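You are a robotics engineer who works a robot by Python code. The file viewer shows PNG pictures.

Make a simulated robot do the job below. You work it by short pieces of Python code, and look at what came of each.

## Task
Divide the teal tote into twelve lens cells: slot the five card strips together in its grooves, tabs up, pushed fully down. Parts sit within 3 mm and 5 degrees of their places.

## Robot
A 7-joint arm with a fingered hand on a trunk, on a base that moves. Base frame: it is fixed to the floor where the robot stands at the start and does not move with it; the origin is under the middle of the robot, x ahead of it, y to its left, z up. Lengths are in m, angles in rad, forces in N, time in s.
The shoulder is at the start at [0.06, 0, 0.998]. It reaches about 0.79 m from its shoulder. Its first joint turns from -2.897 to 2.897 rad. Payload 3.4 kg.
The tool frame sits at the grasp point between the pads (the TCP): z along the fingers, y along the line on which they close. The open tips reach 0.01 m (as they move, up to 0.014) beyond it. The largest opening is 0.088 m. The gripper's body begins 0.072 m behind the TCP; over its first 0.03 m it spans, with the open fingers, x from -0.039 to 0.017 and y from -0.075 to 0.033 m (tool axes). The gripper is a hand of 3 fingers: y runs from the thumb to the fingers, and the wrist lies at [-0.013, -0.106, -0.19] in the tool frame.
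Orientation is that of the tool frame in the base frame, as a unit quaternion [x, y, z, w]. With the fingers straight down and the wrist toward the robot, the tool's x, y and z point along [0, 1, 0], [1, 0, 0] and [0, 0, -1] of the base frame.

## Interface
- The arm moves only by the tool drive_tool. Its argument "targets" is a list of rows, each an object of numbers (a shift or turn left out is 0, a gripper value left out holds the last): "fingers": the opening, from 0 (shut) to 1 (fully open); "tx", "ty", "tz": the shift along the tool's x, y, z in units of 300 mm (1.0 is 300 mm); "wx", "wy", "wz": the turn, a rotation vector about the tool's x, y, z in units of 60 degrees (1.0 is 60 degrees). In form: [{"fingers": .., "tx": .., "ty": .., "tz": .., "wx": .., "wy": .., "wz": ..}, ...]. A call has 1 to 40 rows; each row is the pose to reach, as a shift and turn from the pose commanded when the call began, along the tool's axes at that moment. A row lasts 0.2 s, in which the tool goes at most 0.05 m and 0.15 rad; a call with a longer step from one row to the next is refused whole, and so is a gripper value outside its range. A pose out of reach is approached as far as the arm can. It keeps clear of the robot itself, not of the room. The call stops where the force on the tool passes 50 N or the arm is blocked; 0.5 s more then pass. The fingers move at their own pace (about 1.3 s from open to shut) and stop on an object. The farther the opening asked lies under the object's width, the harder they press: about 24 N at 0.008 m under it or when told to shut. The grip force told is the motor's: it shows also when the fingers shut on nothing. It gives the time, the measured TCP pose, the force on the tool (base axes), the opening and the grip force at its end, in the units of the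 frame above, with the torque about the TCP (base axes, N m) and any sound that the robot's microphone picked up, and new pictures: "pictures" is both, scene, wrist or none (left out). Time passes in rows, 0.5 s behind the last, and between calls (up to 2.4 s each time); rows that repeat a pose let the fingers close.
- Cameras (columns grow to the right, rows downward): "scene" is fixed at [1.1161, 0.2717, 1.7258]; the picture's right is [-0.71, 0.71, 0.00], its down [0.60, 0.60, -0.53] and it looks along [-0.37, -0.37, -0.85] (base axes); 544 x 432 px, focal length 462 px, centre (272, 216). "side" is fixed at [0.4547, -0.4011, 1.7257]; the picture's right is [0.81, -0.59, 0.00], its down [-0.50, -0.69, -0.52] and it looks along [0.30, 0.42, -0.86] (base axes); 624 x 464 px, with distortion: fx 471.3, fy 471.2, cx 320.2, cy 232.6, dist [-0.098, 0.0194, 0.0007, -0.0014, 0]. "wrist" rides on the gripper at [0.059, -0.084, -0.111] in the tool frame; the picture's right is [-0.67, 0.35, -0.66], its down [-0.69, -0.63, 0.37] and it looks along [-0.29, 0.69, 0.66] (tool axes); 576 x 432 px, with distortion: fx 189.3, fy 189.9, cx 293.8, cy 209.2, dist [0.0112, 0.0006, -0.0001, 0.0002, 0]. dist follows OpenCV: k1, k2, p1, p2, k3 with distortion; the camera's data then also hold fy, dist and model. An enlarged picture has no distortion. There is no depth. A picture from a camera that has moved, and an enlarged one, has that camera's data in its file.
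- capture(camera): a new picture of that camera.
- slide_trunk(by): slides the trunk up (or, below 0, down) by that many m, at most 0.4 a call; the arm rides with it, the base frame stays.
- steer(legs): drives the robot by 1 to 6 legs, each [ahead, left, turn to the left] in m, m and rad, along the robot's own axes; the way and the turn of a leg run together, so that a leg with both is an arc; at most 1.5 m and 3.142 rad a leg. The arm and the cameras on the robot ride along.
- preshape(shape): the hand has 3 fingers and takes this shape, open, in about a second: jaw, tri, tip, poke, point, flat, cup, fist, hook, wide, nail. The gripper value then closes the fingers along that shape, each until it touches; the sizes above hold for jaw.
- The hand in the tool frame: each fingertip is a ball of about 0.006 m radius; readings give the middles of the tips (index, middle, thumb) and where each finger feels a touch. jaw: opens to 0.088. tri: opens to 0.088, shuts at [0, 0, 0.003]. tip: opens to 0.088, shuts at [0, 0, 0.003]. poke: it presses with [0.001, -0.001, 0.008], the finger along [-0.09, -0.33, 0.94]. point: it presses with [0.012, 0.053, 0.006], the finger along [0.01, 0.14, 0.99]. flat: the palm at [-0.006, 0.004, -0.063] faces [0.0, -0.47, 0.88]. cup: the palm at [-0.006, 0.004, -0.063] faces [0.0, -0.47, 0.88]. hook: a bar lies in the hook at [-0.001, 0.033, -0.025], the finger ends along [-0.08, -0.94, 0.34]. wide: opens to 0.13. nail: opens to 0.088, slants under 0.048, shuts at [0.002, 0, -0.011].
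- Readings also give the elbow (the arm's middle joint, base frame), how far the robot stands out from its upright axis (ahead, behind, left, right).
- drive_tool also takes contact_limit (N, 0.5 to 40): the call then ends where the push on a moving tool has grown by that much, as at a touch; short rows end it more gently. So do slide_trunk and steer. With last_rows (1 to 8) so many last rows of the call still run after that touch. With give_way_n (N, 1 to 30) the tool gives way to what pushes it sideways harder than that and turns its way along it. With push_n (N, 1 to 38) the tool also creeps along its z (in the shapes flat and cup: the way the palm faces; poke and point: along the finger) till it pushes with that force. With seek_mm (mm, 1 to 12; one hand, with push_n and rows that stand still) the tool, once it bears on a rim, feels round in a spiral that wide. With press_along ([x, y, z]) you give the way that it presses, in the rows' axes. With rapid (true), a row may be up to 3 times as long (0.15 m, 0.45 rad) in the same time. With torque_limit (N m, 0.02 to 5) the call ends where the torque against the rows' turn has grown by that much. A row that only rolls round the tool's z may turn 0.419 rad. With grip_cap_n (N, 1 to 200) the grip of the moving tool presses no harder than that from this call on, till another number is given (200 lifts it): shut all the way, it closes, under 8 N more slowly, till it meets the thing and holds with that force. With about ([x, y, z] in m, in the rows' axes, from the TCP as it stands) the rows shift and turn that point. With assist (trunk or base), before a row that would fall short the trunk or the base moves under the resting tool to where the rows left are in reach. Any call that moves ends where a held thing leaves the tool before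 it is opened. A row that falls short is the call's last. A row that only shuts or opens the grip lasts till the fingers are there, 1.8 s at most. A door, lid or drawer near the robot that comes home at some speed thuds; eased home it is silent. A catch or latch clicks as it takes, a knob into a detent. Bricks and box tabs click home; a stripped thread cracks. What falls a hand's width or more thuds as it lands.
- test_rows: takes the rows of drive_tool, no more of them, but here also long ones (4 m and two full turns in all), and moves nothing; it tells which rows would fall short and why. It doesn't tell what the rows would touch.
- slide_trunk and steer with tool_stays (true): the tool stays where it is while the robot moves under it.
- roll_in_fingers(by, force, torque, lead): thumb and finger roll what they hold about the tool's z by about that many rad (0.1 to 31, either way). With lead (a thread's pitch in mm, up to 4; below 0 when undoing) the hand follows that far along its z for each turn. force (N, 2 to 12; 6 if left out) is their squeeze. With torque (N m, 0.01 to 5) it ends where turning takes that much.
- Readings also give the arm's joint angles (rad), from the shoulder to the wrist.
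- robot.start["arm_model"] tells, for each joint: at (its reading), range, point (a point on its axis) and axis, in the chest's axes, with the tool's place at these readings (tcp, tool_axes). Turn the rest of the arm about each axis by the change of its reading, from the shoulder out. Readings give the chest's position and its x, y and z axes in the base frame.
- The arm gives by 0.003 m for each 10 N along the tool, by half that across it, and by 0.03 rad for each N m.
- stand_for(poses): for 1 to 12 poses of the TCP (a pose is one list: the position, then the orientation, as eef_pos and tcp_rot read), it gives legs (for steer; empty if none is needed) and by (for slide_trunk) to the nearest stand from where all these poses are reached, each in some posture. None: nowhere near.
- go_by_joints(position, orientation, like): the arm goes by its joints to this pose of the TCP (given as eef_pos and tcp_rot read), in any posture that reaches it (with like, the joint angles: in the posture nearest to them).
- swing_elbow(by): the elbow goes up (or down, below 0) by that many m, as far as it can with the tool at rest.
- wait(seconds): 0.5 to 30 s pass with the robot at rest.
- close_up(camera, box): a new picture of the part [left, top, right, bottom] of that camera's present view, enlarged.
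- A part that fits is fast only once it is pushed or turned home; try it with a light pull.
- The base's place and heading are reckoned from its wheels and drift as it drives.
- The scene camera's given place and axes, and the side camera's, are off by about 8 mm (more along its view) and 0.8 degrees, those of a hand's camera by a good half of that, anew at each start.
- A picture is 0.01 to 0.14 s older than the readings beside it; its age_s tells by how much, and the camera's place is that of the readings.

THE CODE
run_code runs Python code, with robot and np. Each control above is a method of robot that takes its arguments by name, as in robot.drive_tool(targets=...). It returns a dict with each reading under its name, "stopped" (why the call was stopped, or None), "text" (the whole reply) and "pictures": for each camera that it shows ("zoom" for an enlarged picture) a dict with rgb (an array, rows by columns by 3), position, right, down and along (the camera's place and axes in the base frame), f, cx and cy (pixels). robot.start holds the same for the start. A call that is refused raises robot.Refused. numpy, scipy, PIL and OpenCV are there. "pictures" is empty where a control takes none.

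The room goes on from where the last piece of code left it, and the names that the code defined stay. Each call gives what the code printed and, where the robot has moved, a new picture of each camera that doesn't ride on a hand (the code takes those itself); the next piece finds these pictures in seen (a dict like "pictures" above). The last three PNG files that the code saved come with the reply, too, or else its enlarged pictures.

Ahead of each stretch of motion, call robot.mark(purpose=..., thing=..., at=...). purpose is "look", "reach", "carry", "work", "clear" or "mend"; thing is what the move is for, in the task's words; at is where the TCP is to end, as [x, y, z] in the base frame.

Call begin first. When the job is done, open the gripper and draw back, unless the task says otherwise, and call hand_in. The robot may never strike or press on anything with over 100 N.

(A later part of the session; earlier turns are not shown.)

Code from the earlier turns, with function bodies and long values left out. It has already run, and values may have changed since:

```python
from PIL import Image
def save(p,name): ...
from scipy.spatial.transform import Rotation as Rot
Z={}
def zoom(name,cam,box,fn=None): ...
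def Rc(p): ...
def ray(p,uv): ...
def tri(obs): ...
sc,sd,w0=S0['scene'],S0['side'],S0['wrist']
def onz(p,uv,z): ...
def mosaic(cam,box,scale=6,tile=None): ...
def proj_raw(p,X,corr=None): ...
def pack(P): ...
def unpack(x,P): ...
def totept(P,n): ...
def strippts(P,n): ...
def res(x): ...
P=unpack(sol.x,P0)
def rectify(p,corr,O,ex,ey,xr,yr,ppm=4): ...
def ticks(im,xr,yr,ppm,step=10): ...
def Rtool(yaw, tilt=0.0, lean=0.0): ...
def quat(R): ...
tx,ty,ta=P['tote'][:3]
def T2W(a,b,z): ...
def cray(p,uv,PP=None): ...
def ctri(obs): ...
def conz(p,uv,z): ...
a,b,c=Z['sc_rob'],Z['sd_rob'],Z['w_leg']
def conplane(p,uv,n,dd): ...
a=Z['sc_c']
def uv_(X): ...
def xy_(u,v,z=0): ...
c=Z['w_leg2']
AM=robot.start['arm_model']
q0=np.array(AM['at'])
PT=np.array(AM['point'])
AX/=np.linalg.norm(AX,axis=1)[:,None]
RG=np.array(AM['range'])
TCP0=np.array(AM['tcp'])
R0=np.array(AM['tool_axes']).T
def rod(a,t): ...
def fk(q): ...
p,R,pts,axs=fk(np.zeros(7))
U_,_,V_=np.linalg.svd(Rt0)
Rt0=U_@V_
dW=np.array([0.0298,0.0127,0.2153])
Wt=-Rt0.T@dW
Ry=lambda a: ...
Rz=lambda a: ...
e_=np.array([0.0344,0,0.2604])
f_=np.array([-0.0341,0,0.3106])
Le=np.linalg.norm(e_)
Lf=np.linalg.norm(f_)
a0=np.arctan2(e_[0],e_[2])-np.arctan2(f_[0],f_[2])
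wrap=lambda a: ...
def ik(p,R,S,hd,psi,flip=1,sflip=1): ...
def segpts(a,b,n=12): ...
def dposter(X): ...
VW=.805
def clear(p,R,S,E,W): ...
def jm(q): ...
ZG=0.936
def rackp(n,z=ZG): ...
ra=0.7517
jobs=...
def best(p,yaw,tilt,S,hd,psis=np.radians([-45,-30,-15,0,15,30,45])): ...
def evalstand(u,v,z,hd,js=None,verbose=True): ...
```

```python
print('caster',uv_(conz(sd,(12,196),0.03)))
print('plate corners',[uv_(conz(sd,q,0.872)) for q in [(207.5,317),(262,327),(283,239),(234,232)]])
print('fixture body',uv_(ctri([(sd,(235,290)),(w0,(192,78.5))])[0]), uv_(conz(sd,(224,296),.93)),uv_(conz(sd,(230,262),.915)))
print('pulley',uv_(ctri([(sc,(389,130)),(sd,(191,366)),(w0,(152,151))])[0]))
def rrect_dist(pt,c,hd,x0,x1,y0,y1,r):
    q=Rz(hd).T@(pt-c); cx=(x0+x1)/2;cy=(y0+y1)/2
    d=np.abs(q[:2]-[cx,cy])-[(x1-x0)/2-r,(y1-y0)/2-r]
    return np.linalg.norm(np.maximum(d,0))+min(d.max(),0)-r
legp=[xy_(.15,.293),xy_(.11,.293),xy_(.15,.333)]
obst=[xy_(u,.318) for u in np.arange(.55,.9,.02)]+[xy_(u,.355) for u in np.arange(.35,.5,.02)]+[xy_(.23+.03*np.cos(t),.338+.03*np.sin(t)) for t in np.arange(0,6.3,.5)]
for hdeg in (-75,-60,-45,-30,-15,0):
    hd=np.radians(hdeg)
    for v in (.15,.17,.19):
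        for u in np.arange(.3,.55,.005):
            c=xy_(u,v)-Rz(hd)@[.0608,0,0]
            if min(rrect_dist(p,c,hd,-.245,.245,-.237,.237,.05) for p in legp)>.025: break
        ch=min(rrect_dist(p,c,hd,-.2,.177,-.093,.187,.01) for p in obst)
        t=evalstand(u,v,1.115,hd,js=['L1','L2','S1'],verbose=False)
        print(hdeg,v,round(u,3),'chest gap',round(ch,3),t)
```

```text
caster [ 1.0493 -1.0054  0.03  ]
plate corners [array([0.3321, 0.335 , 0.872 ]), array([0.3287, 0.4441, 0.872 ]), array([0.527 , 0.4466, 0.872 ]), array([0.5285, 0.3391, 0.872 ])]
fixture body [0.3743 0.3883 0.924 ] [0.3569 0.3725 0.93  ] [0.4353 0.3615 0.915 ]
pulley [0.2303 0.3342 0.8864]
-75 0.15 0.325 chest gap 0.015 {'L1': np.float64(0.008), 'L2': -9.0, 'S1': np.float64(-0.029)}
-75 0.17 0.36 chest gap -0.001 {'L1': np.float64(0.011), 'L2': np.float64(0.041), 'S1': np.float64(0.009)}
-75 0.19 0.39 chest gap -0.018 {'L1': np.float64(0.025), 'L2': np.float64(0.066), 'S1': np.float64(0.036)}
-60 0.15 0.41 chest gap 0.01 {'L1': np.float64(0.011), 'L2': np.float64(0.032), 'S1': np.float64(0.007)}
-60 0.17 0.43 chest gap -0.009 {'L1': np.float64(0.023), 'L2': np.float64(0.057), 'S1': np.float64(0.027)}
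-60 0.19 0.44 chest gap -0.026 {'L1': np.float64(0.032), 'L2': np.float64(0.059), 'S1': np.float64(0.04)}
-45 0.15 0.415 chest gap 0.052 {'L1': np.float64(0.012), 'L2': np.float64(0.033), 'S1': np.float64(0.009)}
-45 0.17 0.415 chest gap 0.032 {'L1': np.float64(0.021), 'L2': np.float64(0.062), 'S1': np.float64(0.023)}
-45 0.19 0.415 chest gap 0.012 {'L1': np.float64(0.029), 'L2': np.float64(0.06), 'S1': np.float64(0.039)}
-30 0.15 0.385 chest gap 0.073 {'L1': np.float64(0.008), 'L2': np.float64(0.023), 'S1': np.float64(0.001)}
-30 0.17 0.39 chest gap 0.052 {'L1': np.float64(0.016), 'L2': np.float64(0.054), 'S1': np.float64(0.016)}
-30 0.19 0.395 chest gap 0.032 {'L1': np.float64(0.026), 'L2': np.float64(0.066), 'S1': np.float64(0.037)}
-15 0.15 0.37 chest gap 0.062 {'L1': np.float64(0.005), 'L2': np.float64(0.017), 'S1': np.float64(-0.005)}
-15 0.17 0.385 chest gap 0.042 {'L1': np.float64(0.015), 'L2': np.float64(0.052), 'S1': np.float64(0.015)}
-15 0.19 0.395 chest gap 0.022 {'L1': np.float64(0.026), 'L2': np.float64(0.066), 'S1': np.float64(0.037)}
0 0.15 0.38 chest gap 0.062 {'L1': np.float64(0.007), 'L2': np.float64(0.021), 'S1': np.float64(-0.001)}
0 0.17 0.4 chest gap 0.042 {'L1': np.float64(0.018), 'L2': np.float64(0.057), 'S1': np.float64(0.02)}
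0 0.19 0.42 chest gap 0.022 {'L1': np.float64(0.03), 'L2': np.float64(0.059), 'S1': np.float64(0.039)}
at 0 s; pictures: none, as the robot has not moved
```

```python
hd=np.radians(-30);S=xy_(.397,.19,1.115);C=S-Rz(hd)@[.0608,0,0];print(C,uv_(C))
for n,tl in (('L1',(-10,0,10,20)),('L2',(-20,-30,-40)),('S1',(-10,0,10)),('S2',(0,)),('S3',(0,-10))):
    pa,ya,pb,yb=jobs[n]
    for t in tl:
        for psi in (-30,-15,0,15):
            s=f'{n} t{t} psi{psi}'
            for p,yw in ((pa,ya),(pb,yb)):
                R=Rtool(yw,np.radians(t));r=ik(p,R,S,hd,np.radians(psi))
                if r is None: s+=' none';continue
                q,E,W=r;s+=f' | {clear(p,R,S,E,W).round(3)} d{np.linalg.norm(W-S):.3f} {q.round(2)}'
            print(s)
```

```text
[0.3624 0.1768 1.115 ] [0.3813 0.1313 1.115 ]
L1 t-10 psi-30 | [0.137 0.191] d0.307 [ 1.48  0.57  1.17  2.27 -1.83  0.5   1.34] | [0.018 0.094] d0.523 [-0.06  1.04  0.62  1.1  -1.28  1.26  1.56]
L1 t-10 psi-15 | [0.137 0.191] d0.307 [ 1.18  0.36  0.82  2.27 -1.82  0.29  1.48] | [0.02  0.094] d0.523 [-0.21  0.98  0.32  1.1  -1.03  1.14  1.51]
L1 t-10 psi0 | [0.137 0.191] d0.307 [ 0.4   0.25 -0.    2.27 -2.11  0.09  1.93] | [0.017 0.094] d0.523 [-0.39  0.95  0.    1.1  -0.76  1.05  1.42]
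L1 t-10 psi15 | [0.132 0.191] d0.307 [-0.38  0.36 -0.82  2.27  1.91  0.15 -1.95] | [0.011 0.094] d0.523 [-0.57  0.98 -0.32  1.1  -0.47  0.97  1.3 ]
L1 t0 psi-30 | [0.149 0.192] d0.312 [ 1.57  0.58  1.15  2.25 -1.68  0.31  1.22] | [0.026 0.1  ] d0.494 [ 0.06  0.94  0.67  1.32 -1.34  1.08  1.75]
L1 t0 psi-15 | [0.149 0.192] d0.312 [ 1.26  0.37  0.8   2.25 -1.63  0.09  1.31] | [0.026 0.1  ] d0.494 [-0.13  0.86  0.35  1.32 -1.09  0.94  1.69]
L1 t0 psi0 | [0.149 0.192] d0.312 [ 0.51  0.27  0.    2.25  1.63  0.13 -1.81] | [0.023 0.1  ] d0.494 [-0.36  0.83  0.    1.32 -0.8   0.82  1.58]
L1 t0 psi15 | [0.149 0.192] d0.312 [-0.25  0.37 -0.8   2.25  1.7   0.34 -1.72] | [0.016 0.1  ] d0.494 [-0.59  0.86 -0.35  1.32 -0.47  0.73  1.41]
L1 t10 psi-30 | [0.164 0.192] d0.320 [ 1.61  0.6   1.09  2.21 -1.13  0.14  0.7 ] | [0.025 0.107] d0.465 [ 0.17  0.87  0.71  1.5  -1.45  0.91  1.96]
L1 t10 psi-15 | [0.164 0.192] d0.320 [ 1.29  0.4   0.73  2.21  1.04  0.12 -1.33] | [0.024 0.107] d0.465 [-0.05  0.77  0.38  1.5  -1.21  0.75  1.91]
L1 t10 psi0 | [0.164 0.192] d0.320 [ 0.61  0.31  0.    2.21  1.48  0.32 -1.63] | [0.02  0.107] d0.465 [-0.33  0.74  0.    1.5  -0.9   0.6   1.78]
L1 t10 psi15 | [0.164 0.192] d0.320 [-0.08  0.4  -0.73  2.21  1.64  0.54 -1.64] | [0.014 0.107] d0.465 [-0.6   0.77 -0.38  1.5  -0.5   0.5   1.54]
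L1 t20 psi-30 | [0.182 0.193] d0.331 [ 1.62  0.63  1.01  2.17  0.34  0.15 -0.74] | [0.016 0.113] d0.439 [ 0.28  0.83  0.74  1.65 -1.63  0.75  2.22]
L1 t20 psi-15 | [0.182 0.193] d0.331 [ 1.29  0.45  0.64  2.17  1.17  0.31 -1.43] | [0.015 0.113] d0.439 [ 0.03  0.72  0.4   1.65 -1.43  0.57  2.21]
L1 t20 psi0 | [0.182 0.193] d0.331 [ 0.7   0.37  0.    2.17  1.45  0.51 -1.57] | [0.011 0.113] d0.439 [-0.29  0.68  0.    1.65 -1.15  0.4   2.11]
L1 t20 psi15 | [0.182 0.193] d0.331 [ 0.1   0.45 -0.64  2.17  1.61  0.73 -1.59] | [0.004 0.113] d0.439 [-0.61  0.72 -0.4   1.65 -0.63  0.26  1.76]
L2 t-20 psi-30 | [0.154 0.071] d0.425 [ 0.88  0.78  0.79  1.73 -1.64  0.69  1.07] | [0.047 0.049] d0.553 [ 0.15  1.19  0.57  0.8   0.16  1.45 -2.45]
L2 t-20 psi-15 | [0.142 0.071] d0.425 [ 0.61  0.66  0.44  1.73 -1.45  0.5   1.06] | [0.037 0.049] d0.553 [ 0.04  1.15  0.29  0.8   0.42  1.48 -2.53]
L2 t-20 psi0 | [0.127 0.071] d0.425 [ 0.26  0.61 -0.    1.73 -1.15  0.33  0.94] | [0.027 0.049] d0.553 [-0.08  1.13  0.    0.8   0.67  1.52 -2.61]
L2 t-20 psi15 | [0.107 0.071] d0.425 [-0.09  0.66 -0.44  1.73 -0.49  0.19  0.45] | [0.015 0.049] d0.553 [-0.2   1.15 -0.29  0.8   0.91  1.59 -2.68]
L2 t-30 psi-30 | [0.132 0.07 ] d0.427 [ 0.78  0.81  0.76  1.72 -1.75  0.85  1.11] | [0.069 0.062] d0.532 [ 0.26  1.11  0.59  1.02  0.28  1.28 -2.64]
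L2 t-30 psi-15 | [0.12 0.07] d0.427 [ 0.52  0.69  0.42  1.72 -1.58  0.67  1.13] | [0.058 0.062] d0.532 [ 0.12  1.05  0.3   1.02  0.54  1.33 -2.75]
L2 t-30 psi0 | [0.104 0.07 ] d0.427 [ 0.19  0.64 -0.    1.72 -1.37  0.49  1.1 ] | [0.044 0.062] d0.532 [-0.04  1.03  0.    1.02  0.79  1.4  -2.85]
L2 t-30 psi15 | [0.084 0.07 ] d0.427 [-0.15  0.69 -0.42  1.72 -1.03  0.32  0.93] | [0.029 0.062] d0.532 [-0.2   1.05 -0.3   1.02  1.04  1.49 -2.92]
L2 t-40 psi-30 | [0.112 0.07 ] d0.432 [ 0.68  0.85  0.73  1.69 -1.84  1.01  1.11] | [0.083 0.075] d0.514 [ 0.35  1.07  0.6   1.18  0.41  1.17 -2.86]
L2 t-40 psi-15 | [0.099 0.07 ] d0.432 [ 0.44  0.74  0.39  1.69 -1.68  0.84  1.15] | [0.069 0.075] d0.514 [ 0.19  1.    0.31  1.18  0.68  1.24 -2.99]
L2 t-40 psi0 | [0.083 0.07 ] d0.432 [ 0.12  0.7  -0.    1.69 -1.49  0.66  1.15] | [0.053 0.075] d0.514 [ 0.    0.98  0.    1.18  0.93  1.33 -3.08]
L2 t-40 psi15 | [0.062 0.07 ] d0.432 [-0.19  0.74 -0.39  1.69 -1.24  0.48  1.08] | [0.035 0.075] d0.514 [-0.18  1.   -0.31  1.18  1.17  1.45  3.13]
S1 t-10 psi-30 | [0.154 0.151] d0.346 [ 1.28  0.62  1.02  2.1  -1.73  0.51  1.25] | [0.033 0.075] d0.514 [ 0.11  1.01  0.63  1.17 -0.45  0.47 -0.48]
S1 t-10 psi-15 | [0.151 0.151] d0.346 [ 0.96  0.44  0.65  2.1  -1.63  0.3   1.31] | [0.033 0.075] d0.514 [-0.06  0.94  0.33  1.17  0.04  0.44 -0.78]
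S1 t-10 psi0 | [0.142 0.151] d0.346 [ 0.37  0.36  0.    2.1  -1.42  0.1   1.25] | [0.031 0.075] d0.514 [-0.26  0.91 -0.    1.17  0.52  0.48 -1.07]
S1 t-10 psi15 | [0.126 0.151] d0.346 [-0.22  0.44 -0.65  2.1   1.46  0.12 -1.47] | [0.025 0.075] d0.514 [-0.45  0.94 -0.33  1.17  0.92  0.57 -1.26]
S1 t0 psi-30 | [0.164 0.152] d0.349 [ 1.36  0.63  1.01  2.09 -1.55  0.33  1.11] | [0.034 0.061] d0.534 [ 0.1   1.09  0.6   1.01 -0.14  0.63 -0.69]
S1 t0 psi-15 | [0.164 0.152] d0.349 [ 1.04  0.45  0.64  2.09 -1.22  0.12  0.93] | [0.03  0.061] d0.534 [-0.05  1.03  0.31  1.01  0.25  0.64 -0.89]
S1 t0 psi0 | [0.164 0.152] d0.349 [ 0.46  0.37  0.    2.09  1.16  0.11 -1.29] | [0.027 0.061] d0.534 [-0.2   1.    0.    1.01  0.62  0.69 -1.06]
S1 t0 psi15 | [0.15  0.152] d0.349 [-0.12  0.45 -0.64  2.09  1.54  0.31 -1.51] | [0.021 0.061] d0.534 [-0.36  1.03 -0.31  1.01  0.95  0.77 -1.18]
S1 t10 psi-30 | [0.176 0.152] d0.356 [ 1.41  0.65  0.97  2.06 -1.02  0.18  0.62] | [0.026 0.047] d0.554 [ 0.07  1.2   0.57  0.78  0.05  0.84 -0.77]
S1 t10 psi-15 | [0.176 0.152] d0.356 [ 1.09  0.48  0.6   2.06  0.63  0.12 -0.88] | [0.019 0.047] d0.554 [-0.04  1.15  0.29  0.78  0.37  0.86 -0.89]
S1 t10 psi0 | [0.176 0.152] d0.356 [ 0.55  0.41  0.    2.06  1.34  0.3  -1.43] | [0.012 0.047] d0.554 [-0.16  1.14 -0.    0.78  0.68  0.91 -0.99]
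S1 t10 psi15 | [0.171 0.152] d0.356 [ 0.01  0.48 -0.6   2.06  1.56  0.5  -1.5 ] | [0.005 0.047] d0.554 [-0.28  1.15 -0.29  0.78  0.97  0.98 -1.07]
S2 t0 psi-30 | [0.189 0.112] d0.389 [ 1.19  0.69  0.9   1.91 -1.37  0.34  0.93] | [0.057 0.082] d0.495 [ 0.27  0.95  0.66  1.31 -0.12  0.53 -0.75]
S2 t0 psi-15 | [0.188 0.112] d0.389 [ 0.89  0.54  0.52  1.91 -0.86  0.16  0.58] | [0.05  0.082] d0.495 [ 0.08  0.86  0.35  1.31  0.35  0.54 -1.04]
S2 t0 psi0 | [0.173 0.112] d0.389 [ 0.44  0.48  0.    1.91  0.69  0.14 -0.8 ] | [0.043 0.082] d0.495 [-0.14  0.83  0.    1.31  0.76  0.62 -1.27]
S2 t0 psi15 | [0.151 0.112] d0.389 [-0.01  0.54 -0.52  1.91  1.32  0.31 -1.27] | [0.036 0.082] d0.495 [-0.37  0.86 -0.35  1.31  1.08  0.74 -1.41]
S3 t0 psi-30 | [0.211 0.032] d0.468 [ 0.92  0.87  0.71  1.49 -1.    0.42  0.54] | [0.074 0.11 ] d0.448 [ 0.51  0.82  0.75  1.6  -0.05  0.44 -0.88]
S3 t0 psi-15 | [0.196 0.032] d0.468 [ 0.69  0.77  0.38  1.49 -0.47  0.31  0.2 ] | [0.065 0.11 ] d0.448 [ 0.26  0.71  0.41  1.6   0.48  0.48 -1.26]
S3 t0 psi0 | [0.175 0.032] d0.468 [ 0.42  0.73  0.    1.49  0.26  0.29 -0.35] | [0.055 0.11 ] d0.448 [-0.05  0.67  0.    1.6   0.9   0.59 -1.52]
S3 t0 psi15 | [0.149 0.032] d0.468 [ 0.14  0.77 -0.38  1.49  0.87  0.38 -0.77] | [0.043 0.11 ] d0.448 [-0.36  0.71 -0.41  1.6   1.21  0.74 -1.65]
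S3 t-10 psi-30 | [0.191 0.032] d0.465 [ 0.85  0.86  0.72  1.5  -1.32  0.53  0.78] | [0.052 0.124] d0.425 [ 0.53  0.77  0.8   1.73 -0.46  0.28 -0.55]
S3 t-10 psi-15 | [0.176 0.032] d0.465 [ 0.63  0.76  0.39  1.5  -0.98  0.38  0.63] | [0.046 0.124] d0.425 [ 0.26  0.65  0.44  1.73  0.38  0.27 -1.24]
S3 t-10 psi0 | [0.157 0.032] d0.465 [ 0.35  0.72  0.    1.5  -0.4   0.28  0.24] | [0.038 0.124] d0.425 [-0.1   0.6   0.    1.73  0.99  0.39 -1.67]
S3 t-10 psi15 | [0.132 0.032] d0.465 [ 0.07  0.76 -0.39  1.5   0.39  0.28 -0.37] | [0.028 0.124] d0.425 [-0.46  0.65 -0.44  1.73  1.32  0.56 -1.84]
at 0 s; pictures: none, as the robot has not moved
```

```python
LOG=[]
def show(r):
    LOG.append(r); global last; last=r
    print('t',r['time_s'],'stop',r['stopped'],'pos',np.array(r['eef_pos']),'rot',np.array(r['tcp_rot']),'F',np.array(r['force']),'T',np.array(r['ft_torque']),'w',r['gripper_width'],'gf',r['gripper_force'])
    print('  q',np.array(r['joint angles']),'elbow',np.array(r['elbow']),'chest',np.array(r['chest position']),'base',np.array(r['robot x, y, heading']))
    ex={k:v for k,v in r.items() if k not in robot.start}
    if ex: print('  ',ex)
def arc(dx,dy,th):
    if abs(th)<1e-6: return [dx,dy,0.]
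    A=np.array([[np.sin(th),-(1-np.cos(th))],[1-np.cos(th),np.sin(th)]])/th
    a=np.linalg.solve(A,[dx,dy]); return [float(a[0]),float(a[1]),float(th)]
C1=xy_(C@[1,1,0]/2**.5,-0.05)
leg=arc(C1[0]-.0017,C1[1]-.0005,hd-.001);print(C1,leg)
for s in np.linspace(0,1,9):
    th=s*leg[2]+1e-9;A=np.array([[np.sin(th),-(1-np.cos(th))],[1-np.cos(th),np.sin(th)]])/th
    c=np.r_[A@np.array(leg[:2])*s,0];print(c.round(3),round(min(rrect_dist(p,c,th,-.245,.245,-.237,.237,.05) for p in legp),3))
robot.mark(purpose='reach',thing='first long card strip',at=[float(v) for v in rackp('L1')])
r=robot.slide_trunk(by=0.118);show(r);print(r['text'])
```

```text
[0.2342 0.3049 0.    ] [0.1473243588384643, 0.3584299869440743, -0.5245987755982988]
[0. 0. 0.] 0.04
[0.02  0.044 0.   ] 0.031
[0.043 0.087 0.   ] 0.024
[0.068 0.128 0.   ] 0.022
[0.096 0.168 0.   ] 0.032
[0.127 0.205 0.   ] 0.041
[0.16 0.24 0.  ] 0.054
[0.195 0.274 0.   ] 0.074
[0.233 0.304 0.   ] 0.096
t 2.1 stop None pos [ 0.3016 -0.2501  1.1932] rot [0.707 0.707 0.001 0.001] F [-0.3 -0.4 -0.7] T [-0.01  0.    0.02] w 0.0878 gf 0.2
  q [ 0.497 -0.223 -0.506  1.857  0.471  1.154 -1.134] elbow [0.0277 0.0012 1.3763] chest [-0.0021  0.0009  1.1157] base [0.0017 0.0005 0.001 ]
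time_s: 2.1
eef_pos: [0.3016, -0.2501, 1.1932]
tcp_rot: [0.707, 0.707, 0.001, 0.001]
force: [-0.3, -0.4, -0.7]
ft_torque: [-0.01, 0.0, 0.02]
gripper_width: 0.0878
gripper_force: 0.2
shape: jaw
fingertips: [[0.0058, 0.0484, 0.0018], [-0.0098, 0.0494, 0.0028], [-0.0005, -0.0507, 0.0015]]
joint angles: [0.497, -0.223, -0.506, 1.857, 0.471, 1.154, -1.134]
elbow: [0.0277, 0.0012, 1.3763]
trunk travel left (down, up): [-0.589, 0.001]
robot x, y, heading: [0.0017, 0.0005, 0.001]
stands out: [0.366, 0.245, 0.237, 0.31]
chest position: [-0.0021, 0.0009, 1.1157]
chest axes: [[1.0, 0.0, 0.0008], [0.0, 1.0, -0.0003], [-0.0008, 0.0003, 1.0]]
at 2 s; pictures: scene, side
```

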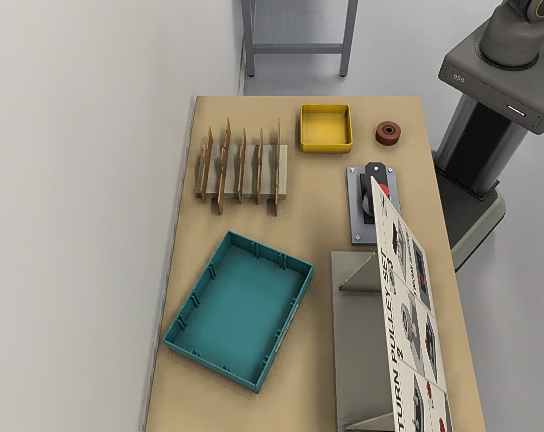

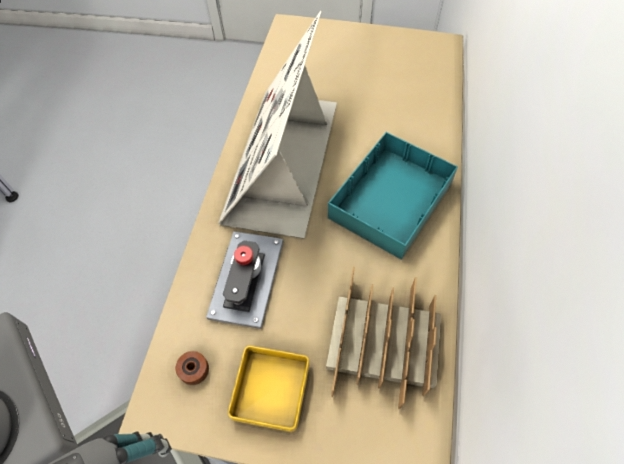

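```python
C1=xy_(C@[1,1,0]/2**.5,-0.11)
leg=arc(C1[0]-.0017,C1[1]-.0005,hd-.001);print(C1,leg)
gaps=[]
for s in np.linspace(0,1,17):
    th=s*leg[2]+1e-9;A=np.array([[np.sin(th),-(1-np.cos(th))],[1-np.cos(th),np.sin(th)]])/th
    c=np.r_[A@np.array(leg[:2])*s,0];gaps.append(round(min(rrect_dist(p,c,th,-.245,.245,-.237,.237,.05) for p in legp),3))
print(gaps)
r=robot.steer(legs=[leg]);show(r)
```

```text
[0.1918 0.3474 0.    ] [0.09474701635187882, 0.3887504883329967, -0.5245987755982988]
[np.float64(0.04), np.float64(0.039), np.float64(0.038), np.float64(0.037), np.float64(0.037), np.float64(0.039), np.float64(0.045), np.float64(0.052), np.float64(0.061), np.float64(0.071), np.float64(0.078), np.float64(0.087), np.float64(0.097), np.float64(0.108), np.float64(0.119), np.float64(0.132), np.float64(0.144)]
t 4.7 stop None pos [ 0.3226 -0.0273  1.1938] rot [0.867 0.498 0.    0.001] F [-0.4 -0.3  0. ] T [-0.03  0.01  0.  ] w 0.0878 gf 0.0
  q [ 0.497 -0.223 -0.506  1.857  0.471  1.155 -1.133] elbow [0.2092 0.3282 1.381 ] chest [0.1865 0.3412 1.1157] base [ 0.1894  0.3398 -0.525 ]
at 5 s; pictures: scene, side
```

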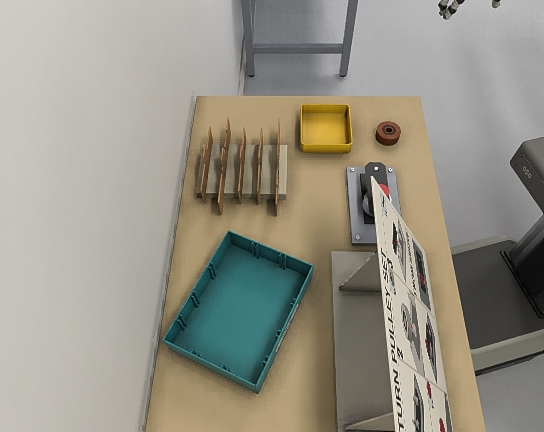

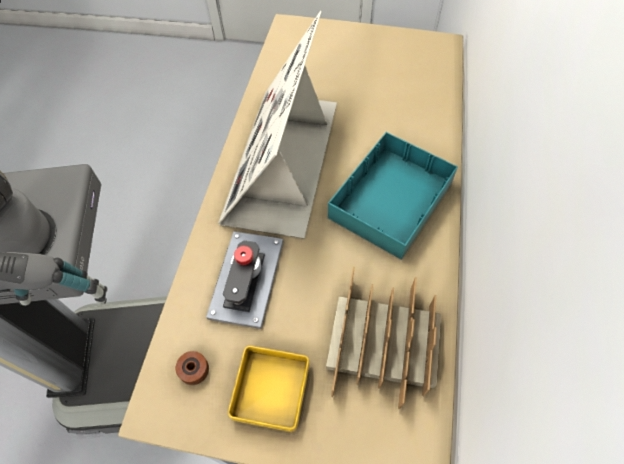

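```python
w1=robot.capture(camera='wrist')['pictures']['wrist'];w1['cam']='wrist'
Image.fromarray(w1['rgb']).resize((1152,864),Image.LANCZOS).save('a.png')
Z['sd_b']=zoom('sd_b','side',[0,160,220,450]);Image.fromarray(Z['sd_b']['rgb']).resize((1248,916),Image.LANCZOS).save('b.png')
Z['sc_b']=zoom('sc_b','scene',[430,120,544,390]);Image.fromarray(Z['sc_b']['rgb']).resize((1088,864),Image.LANCZOS).save('c.png')
```

```text
at 5 s; pictures: a.png, b.png, c.png
```

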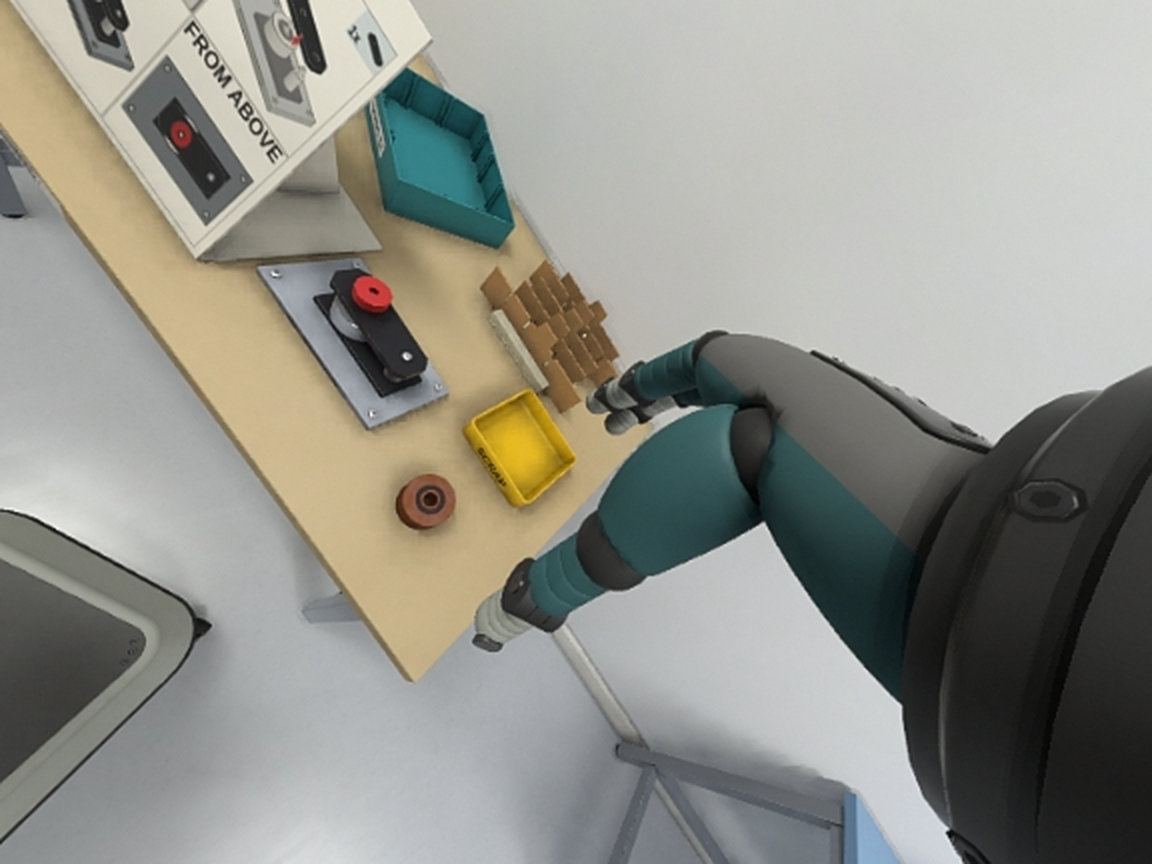

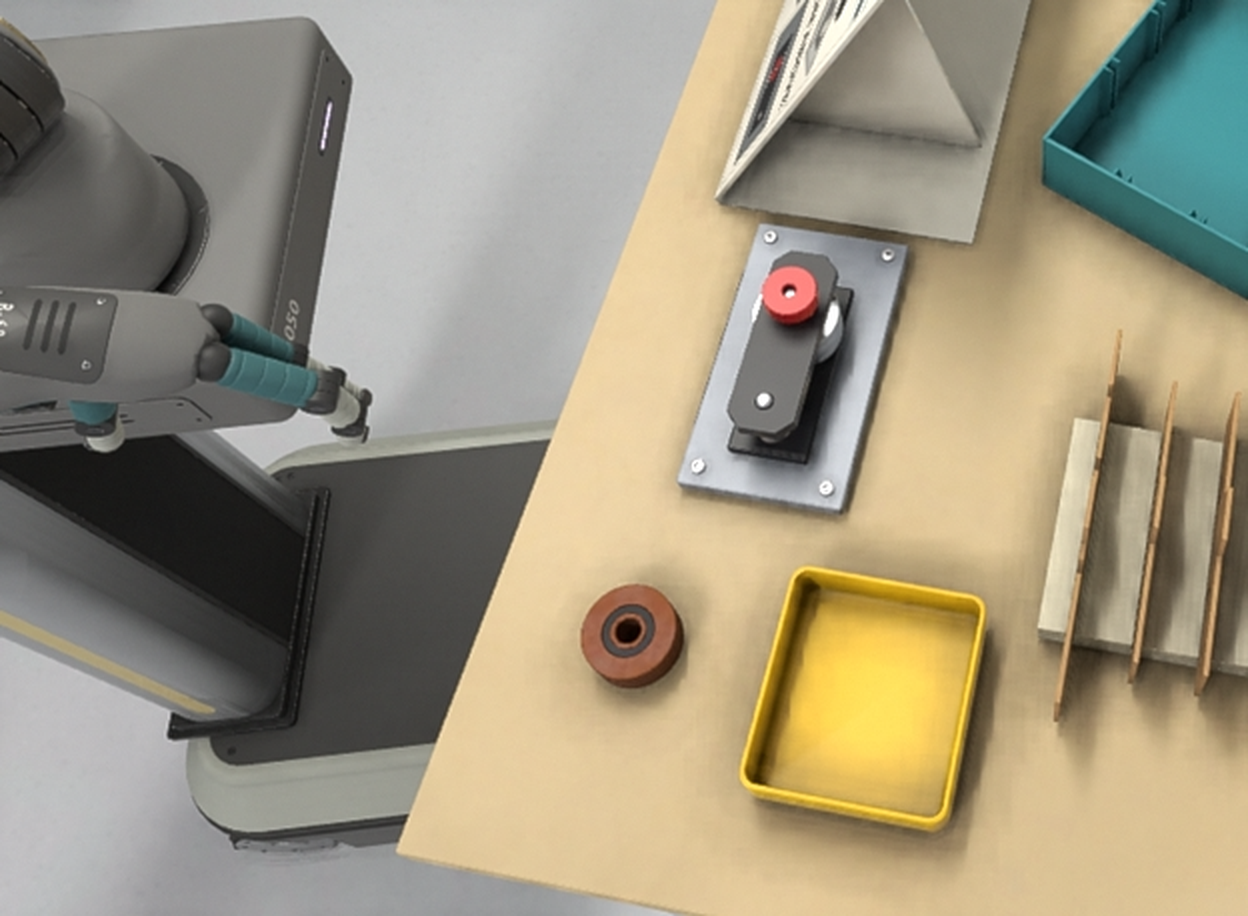

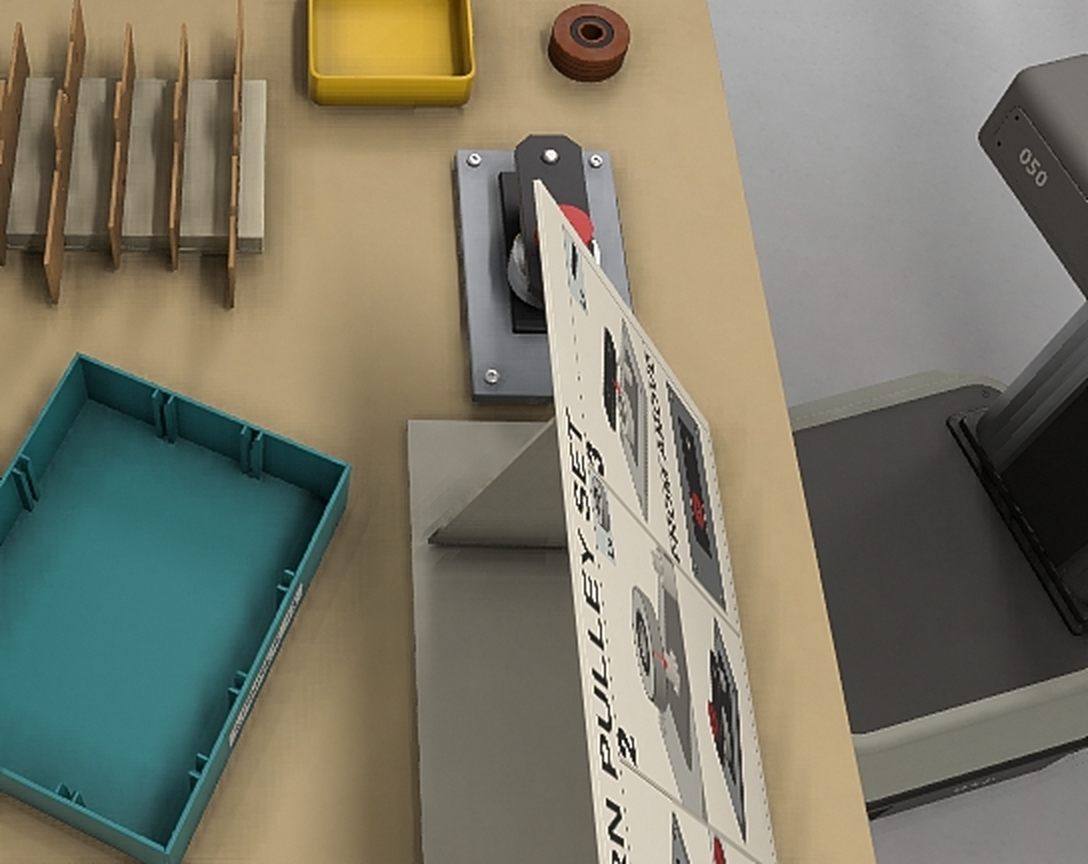

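```python
X,e=ctri([(Z['sc_b'],(1034/2,168/2)),(Z['sd_b'],(292/2,322/2))]);print('050 seen',X,e)
cp=np.array(last['chest position']);ca=np.array(last['chest axes']);print(ca)
print('050 by odometry',cp+Rz(-.525)@(np.array([.175,-.0386,.8026])-[-.0009,.0004,.9985]))
print('leg foot',uv_(conz(w1,(303/2,612/2),0.02)),uv_(conz(w1,(308/2,622/2),0.02)), 'corner',uv_(conz(w1,(413/2,679/2),.862)))
print('poster top',uv_(ctri([(sc,(372,176)),(w1,(431/2,40/2))])[0]),uv_(ctri([(sd,(278.5,153)),(w1,(431/2,40/2))])[0]))
print('poster bottom',uv_(ctri([(sd,(221,222)),(w1,(197/2,259/2))])[0]))
B1=np.array([.1894,.3398,0])
for z in (.05,.1,.2): print(z,'base corner',Rz(.525)@(conz(w1,(194/2,625/2),z)-B1),Rz(.525)@(conz(w1,(212/2,626/2),z)-B1),Rz(.525)@(conz(w1,(20/2,510/2),z)-B1),Rz(.525)@(conz(w1,(0,843/2),z)-B1))
# joint path to the hover posture
R=Rtool(ra-np.pi/2,np.radians(-8));ph=rackp('L1',1.02)
qh,E,W=ik(ph,R,S,hd,np.radians(-30));print(qh,uv_(E),uv_(W))
qn=np.array(last['joint angles'])
for s in np.linspace(0,1,9):
    p,R_,pts,_=fk(qn+s*(qh-qn));print(round(s,2),uv_(cp+Rz(-.525)@p),R_[:,2].round(2))
```

```text
050 seen [0.3198 0.2244 0.9175] [0.0006 0.0006]
[[ 0.8637 -0.504   0.001 ]
 [ 0.504   0.8637  0.0003]
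 [-0.001   0.0002  1.    ]]
050 by odometry [0.3192 0.2193 0.9198]
leg foot [0.138 0.295 0.02 ] [0.1103 0.2904 0.02  ] corner [0.0917 0.2318 0.862 ]
poster top [0.5374 0.4506 1.1239] [0.5404 0.4552 1.1262]
poster bottom [0.5461 0.3043 0.867 ]
0.05 base corner [ 0.2154 -0.1757  0.05  ] [ 0.227  -0.2027  0.05  ] [0.2442 0.1874 0.05  ] [-0.0936 -0.2162  0.05  ]
0.1 base corner [ 0.2154 -0.1764  0.1   ] [ 0.2265 -0.2023  0.1   ] [0.2431 0.1722 0.1   ] [-0.0813 -0.2152  0.1   ]
0.2 base corner [ 0.2155 -0.1777  0.2   ] [ 0.2257 -0.2015  0.2   ] [0.2408 0.142  0.2   ] [-0.0566 -0.2134  0.2   ]
[ 1.8574  0.4984  1.5992  2.2076 -1.2515  0.5505  0.811 ] [0.2726 0.2213 1.3442] [0.3478 0.4932 1.2097]
0.0 [0.2093 0.2489 1.1925] [-0.  0. -1.]
0.12 [0.2084 0.2476 1.1393] [-0.25 -0.   -0.97]
0.25 [0.2051 0.2448 1.0919] [-0.43 -0.01 -0.9 ]
0.38 [0.2042 0.2454 1.0506] [-0.54 -0.04 -0.84]
0.5 [0.2097 0.2529 1.0161] [-0.58 -0.08 -0.81]
0.62 [0.2245 0.2695 0.9906] [-0.55 -0.12 -0.83]
0.75 [0.2495 0.2949 0.9789] [-0.44 -0.15 -0.88]
0.88 [0.2831 0.3264 0.9873] [-0.27 -0.16 -0.95]
1.0 [0.3213 0.3579 1.0208] [-0.04 -0.13 -0.99]
at 5 s; pictures: none, as the robot has not moved
```

```python
fl=lambda a:[float(v) for v in a]
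R=Rtool(ra-np.pi/2,np.radians(-5));ph=rackp('L1',1.03)
qh,E,W=ik(ph,R,S,hd,np.radians(-25));print(qh)
pn=ph+(B1-np.r_[C[:2],0])
r=robot.go_by_joints(position=fl(pn),orientation=fl(quat(R)),like=fl(qh));show(r);print(pn,quat(R),r['trunk travel left (down, up)'],r['stands out'])
```

```text
[ 1.9279  0.412   1.6182  2.1881 -0.9969  0.4642  0.6202]
t 7.8 stop None pos [ 0.4841 -0.0255  1.0301] rot [ 0.929  0.367 -0.042  0.015] F [-0.2  0.1  0.3] T [ 0.02  0.02 -0.01] w 0.0878 gf 0.1
  q [ 1.885  0.368  1.571  2.176 -0.934  0.438  0.579] elbow [0.1922 0.2222 1.357 ] chest [0.1878 0.342  1.1148] base [ 0.1892  0.3397 -0.523 ]
[ 0.4839 -0.0265  1.03  ] [ 0.9293  0.3667 -0.0406  0.016 ] [-0.589, 0.001] [0.503, 0.271, 0.274, 0.254]
at 8 s; pictures: scene, side
```

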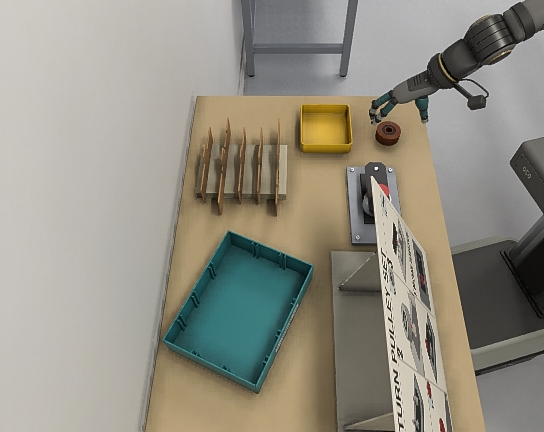

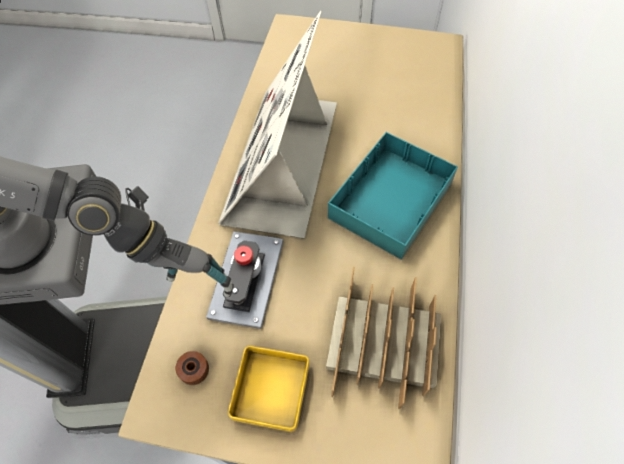

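```python
b=np.array(last['robot x, y, heading']);d=Rz(-b[2])@np.r_[C[:2]-b[:2],0];print(d)
r=robot.steer(legs=[[float(d[0]),float(d[1]),0.]]);show(r)
w2=robot.capture(camera='wrist')['pictures']['wrist'];w2['cam']='wrist'
Image.fromarray(w2['rgb']).resize((1152,864),Image.LANCZOS).save('a.png')
```

```text
[ 0.2314 -0.0546  0.    ]
t 9.7 stop None pos [ 0.6511 -0.1867  1.0302] rot [ 0.93   0.364 -0.042  0.015] F [0.6 0.1 0.5] T [-0.03  0.    0.01] w 0.0878 gf 0.0
  q [ 1.885  0.368  1.569  2.176 -0.932  0.438  0.578] elbow [0.3625 0.0631 1.3586] chest [0.3561 0.1828 1.1151] base [ 0.3573  0.1825 -0.536 ]
at 10 s; pictures: scene, side, a.png
```

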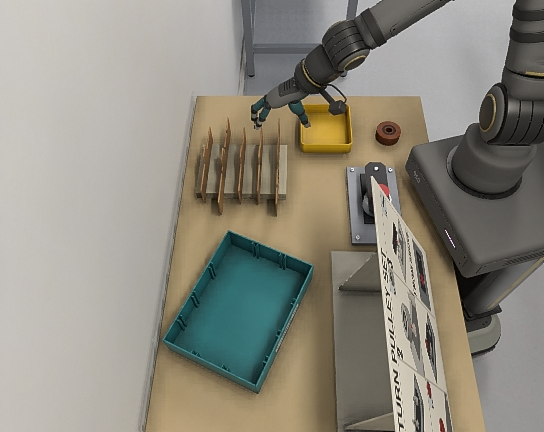

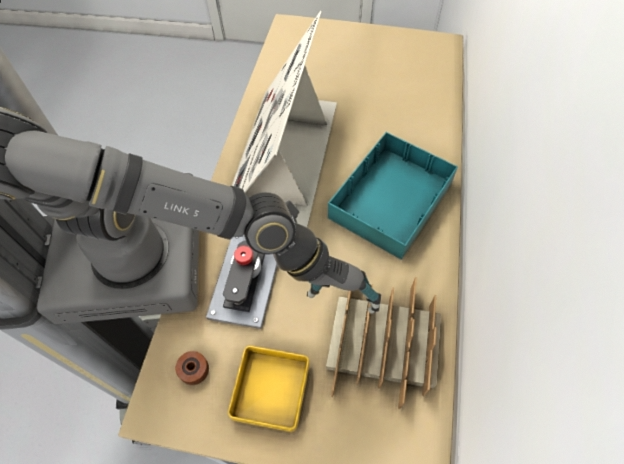

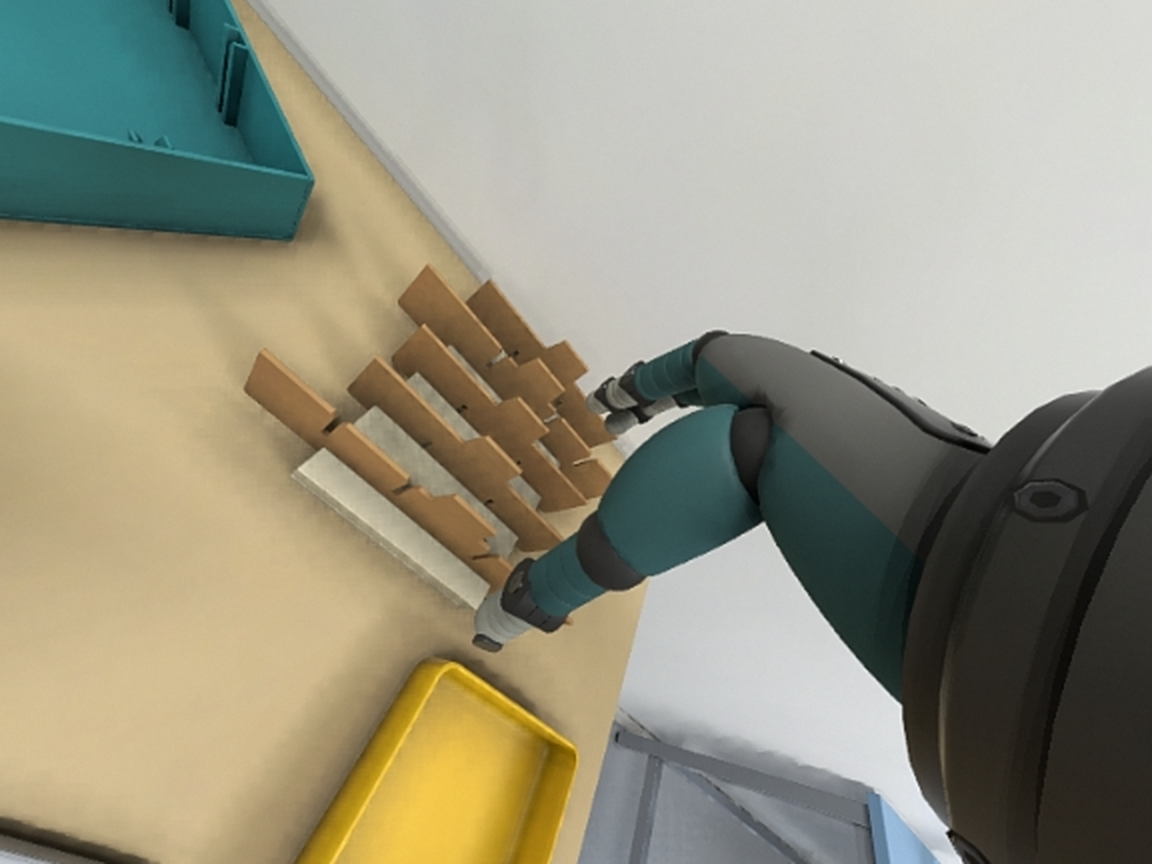

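```python
print(last['fingertips'])
R2=last
Z['w2_R']=mosaic('wrist',[115,80,315,320],scale=5)
Z['sc_f2']=mosaic('scene',[235,80,330,140],scale=10)
Z['sd_f2']=mosaic('side',[295,250,399,327],scale=10)
for k,fn in (('w2_R','a.png'),('sc_f2','b.png'),('sd_f2','c.png')):
    save(Z[k],fn); print(k,Z[k]['rgb'].shape,Z[k]['f'],Z[k]['cx'],Z[k]['cy'],Z[k]['position'],Z[k]['along'])
```

```text
[[0.0058, 0.0484, 0.0018], [-0.0098, 0.0494, 0.0028], [-0.0005, -0.0507, 0.0015]]
w2_R (1195, 991, 3) 946.5 885.9101884825849 643.3404676100905 [ 0.644  -0.0786  1.135 ] [ 0.2195 -0.7416 -0.6339]
sc_f2 (718, 955, 3) 4622.0 373.36025964659217 1420.102416155788 [1.1161 0.2717 1.7258] [-0.3722 -0.3727 -0.8501]
sd_f2 (773, 1054, 3) 4713.0 257.10350152630633 -174.50540492009338 [ 0.4548 -0.4011  1.7257] [ 0.3026  0.4193 -0.8559]
at 10 s; pictures: a.png, b.png, c.png
```

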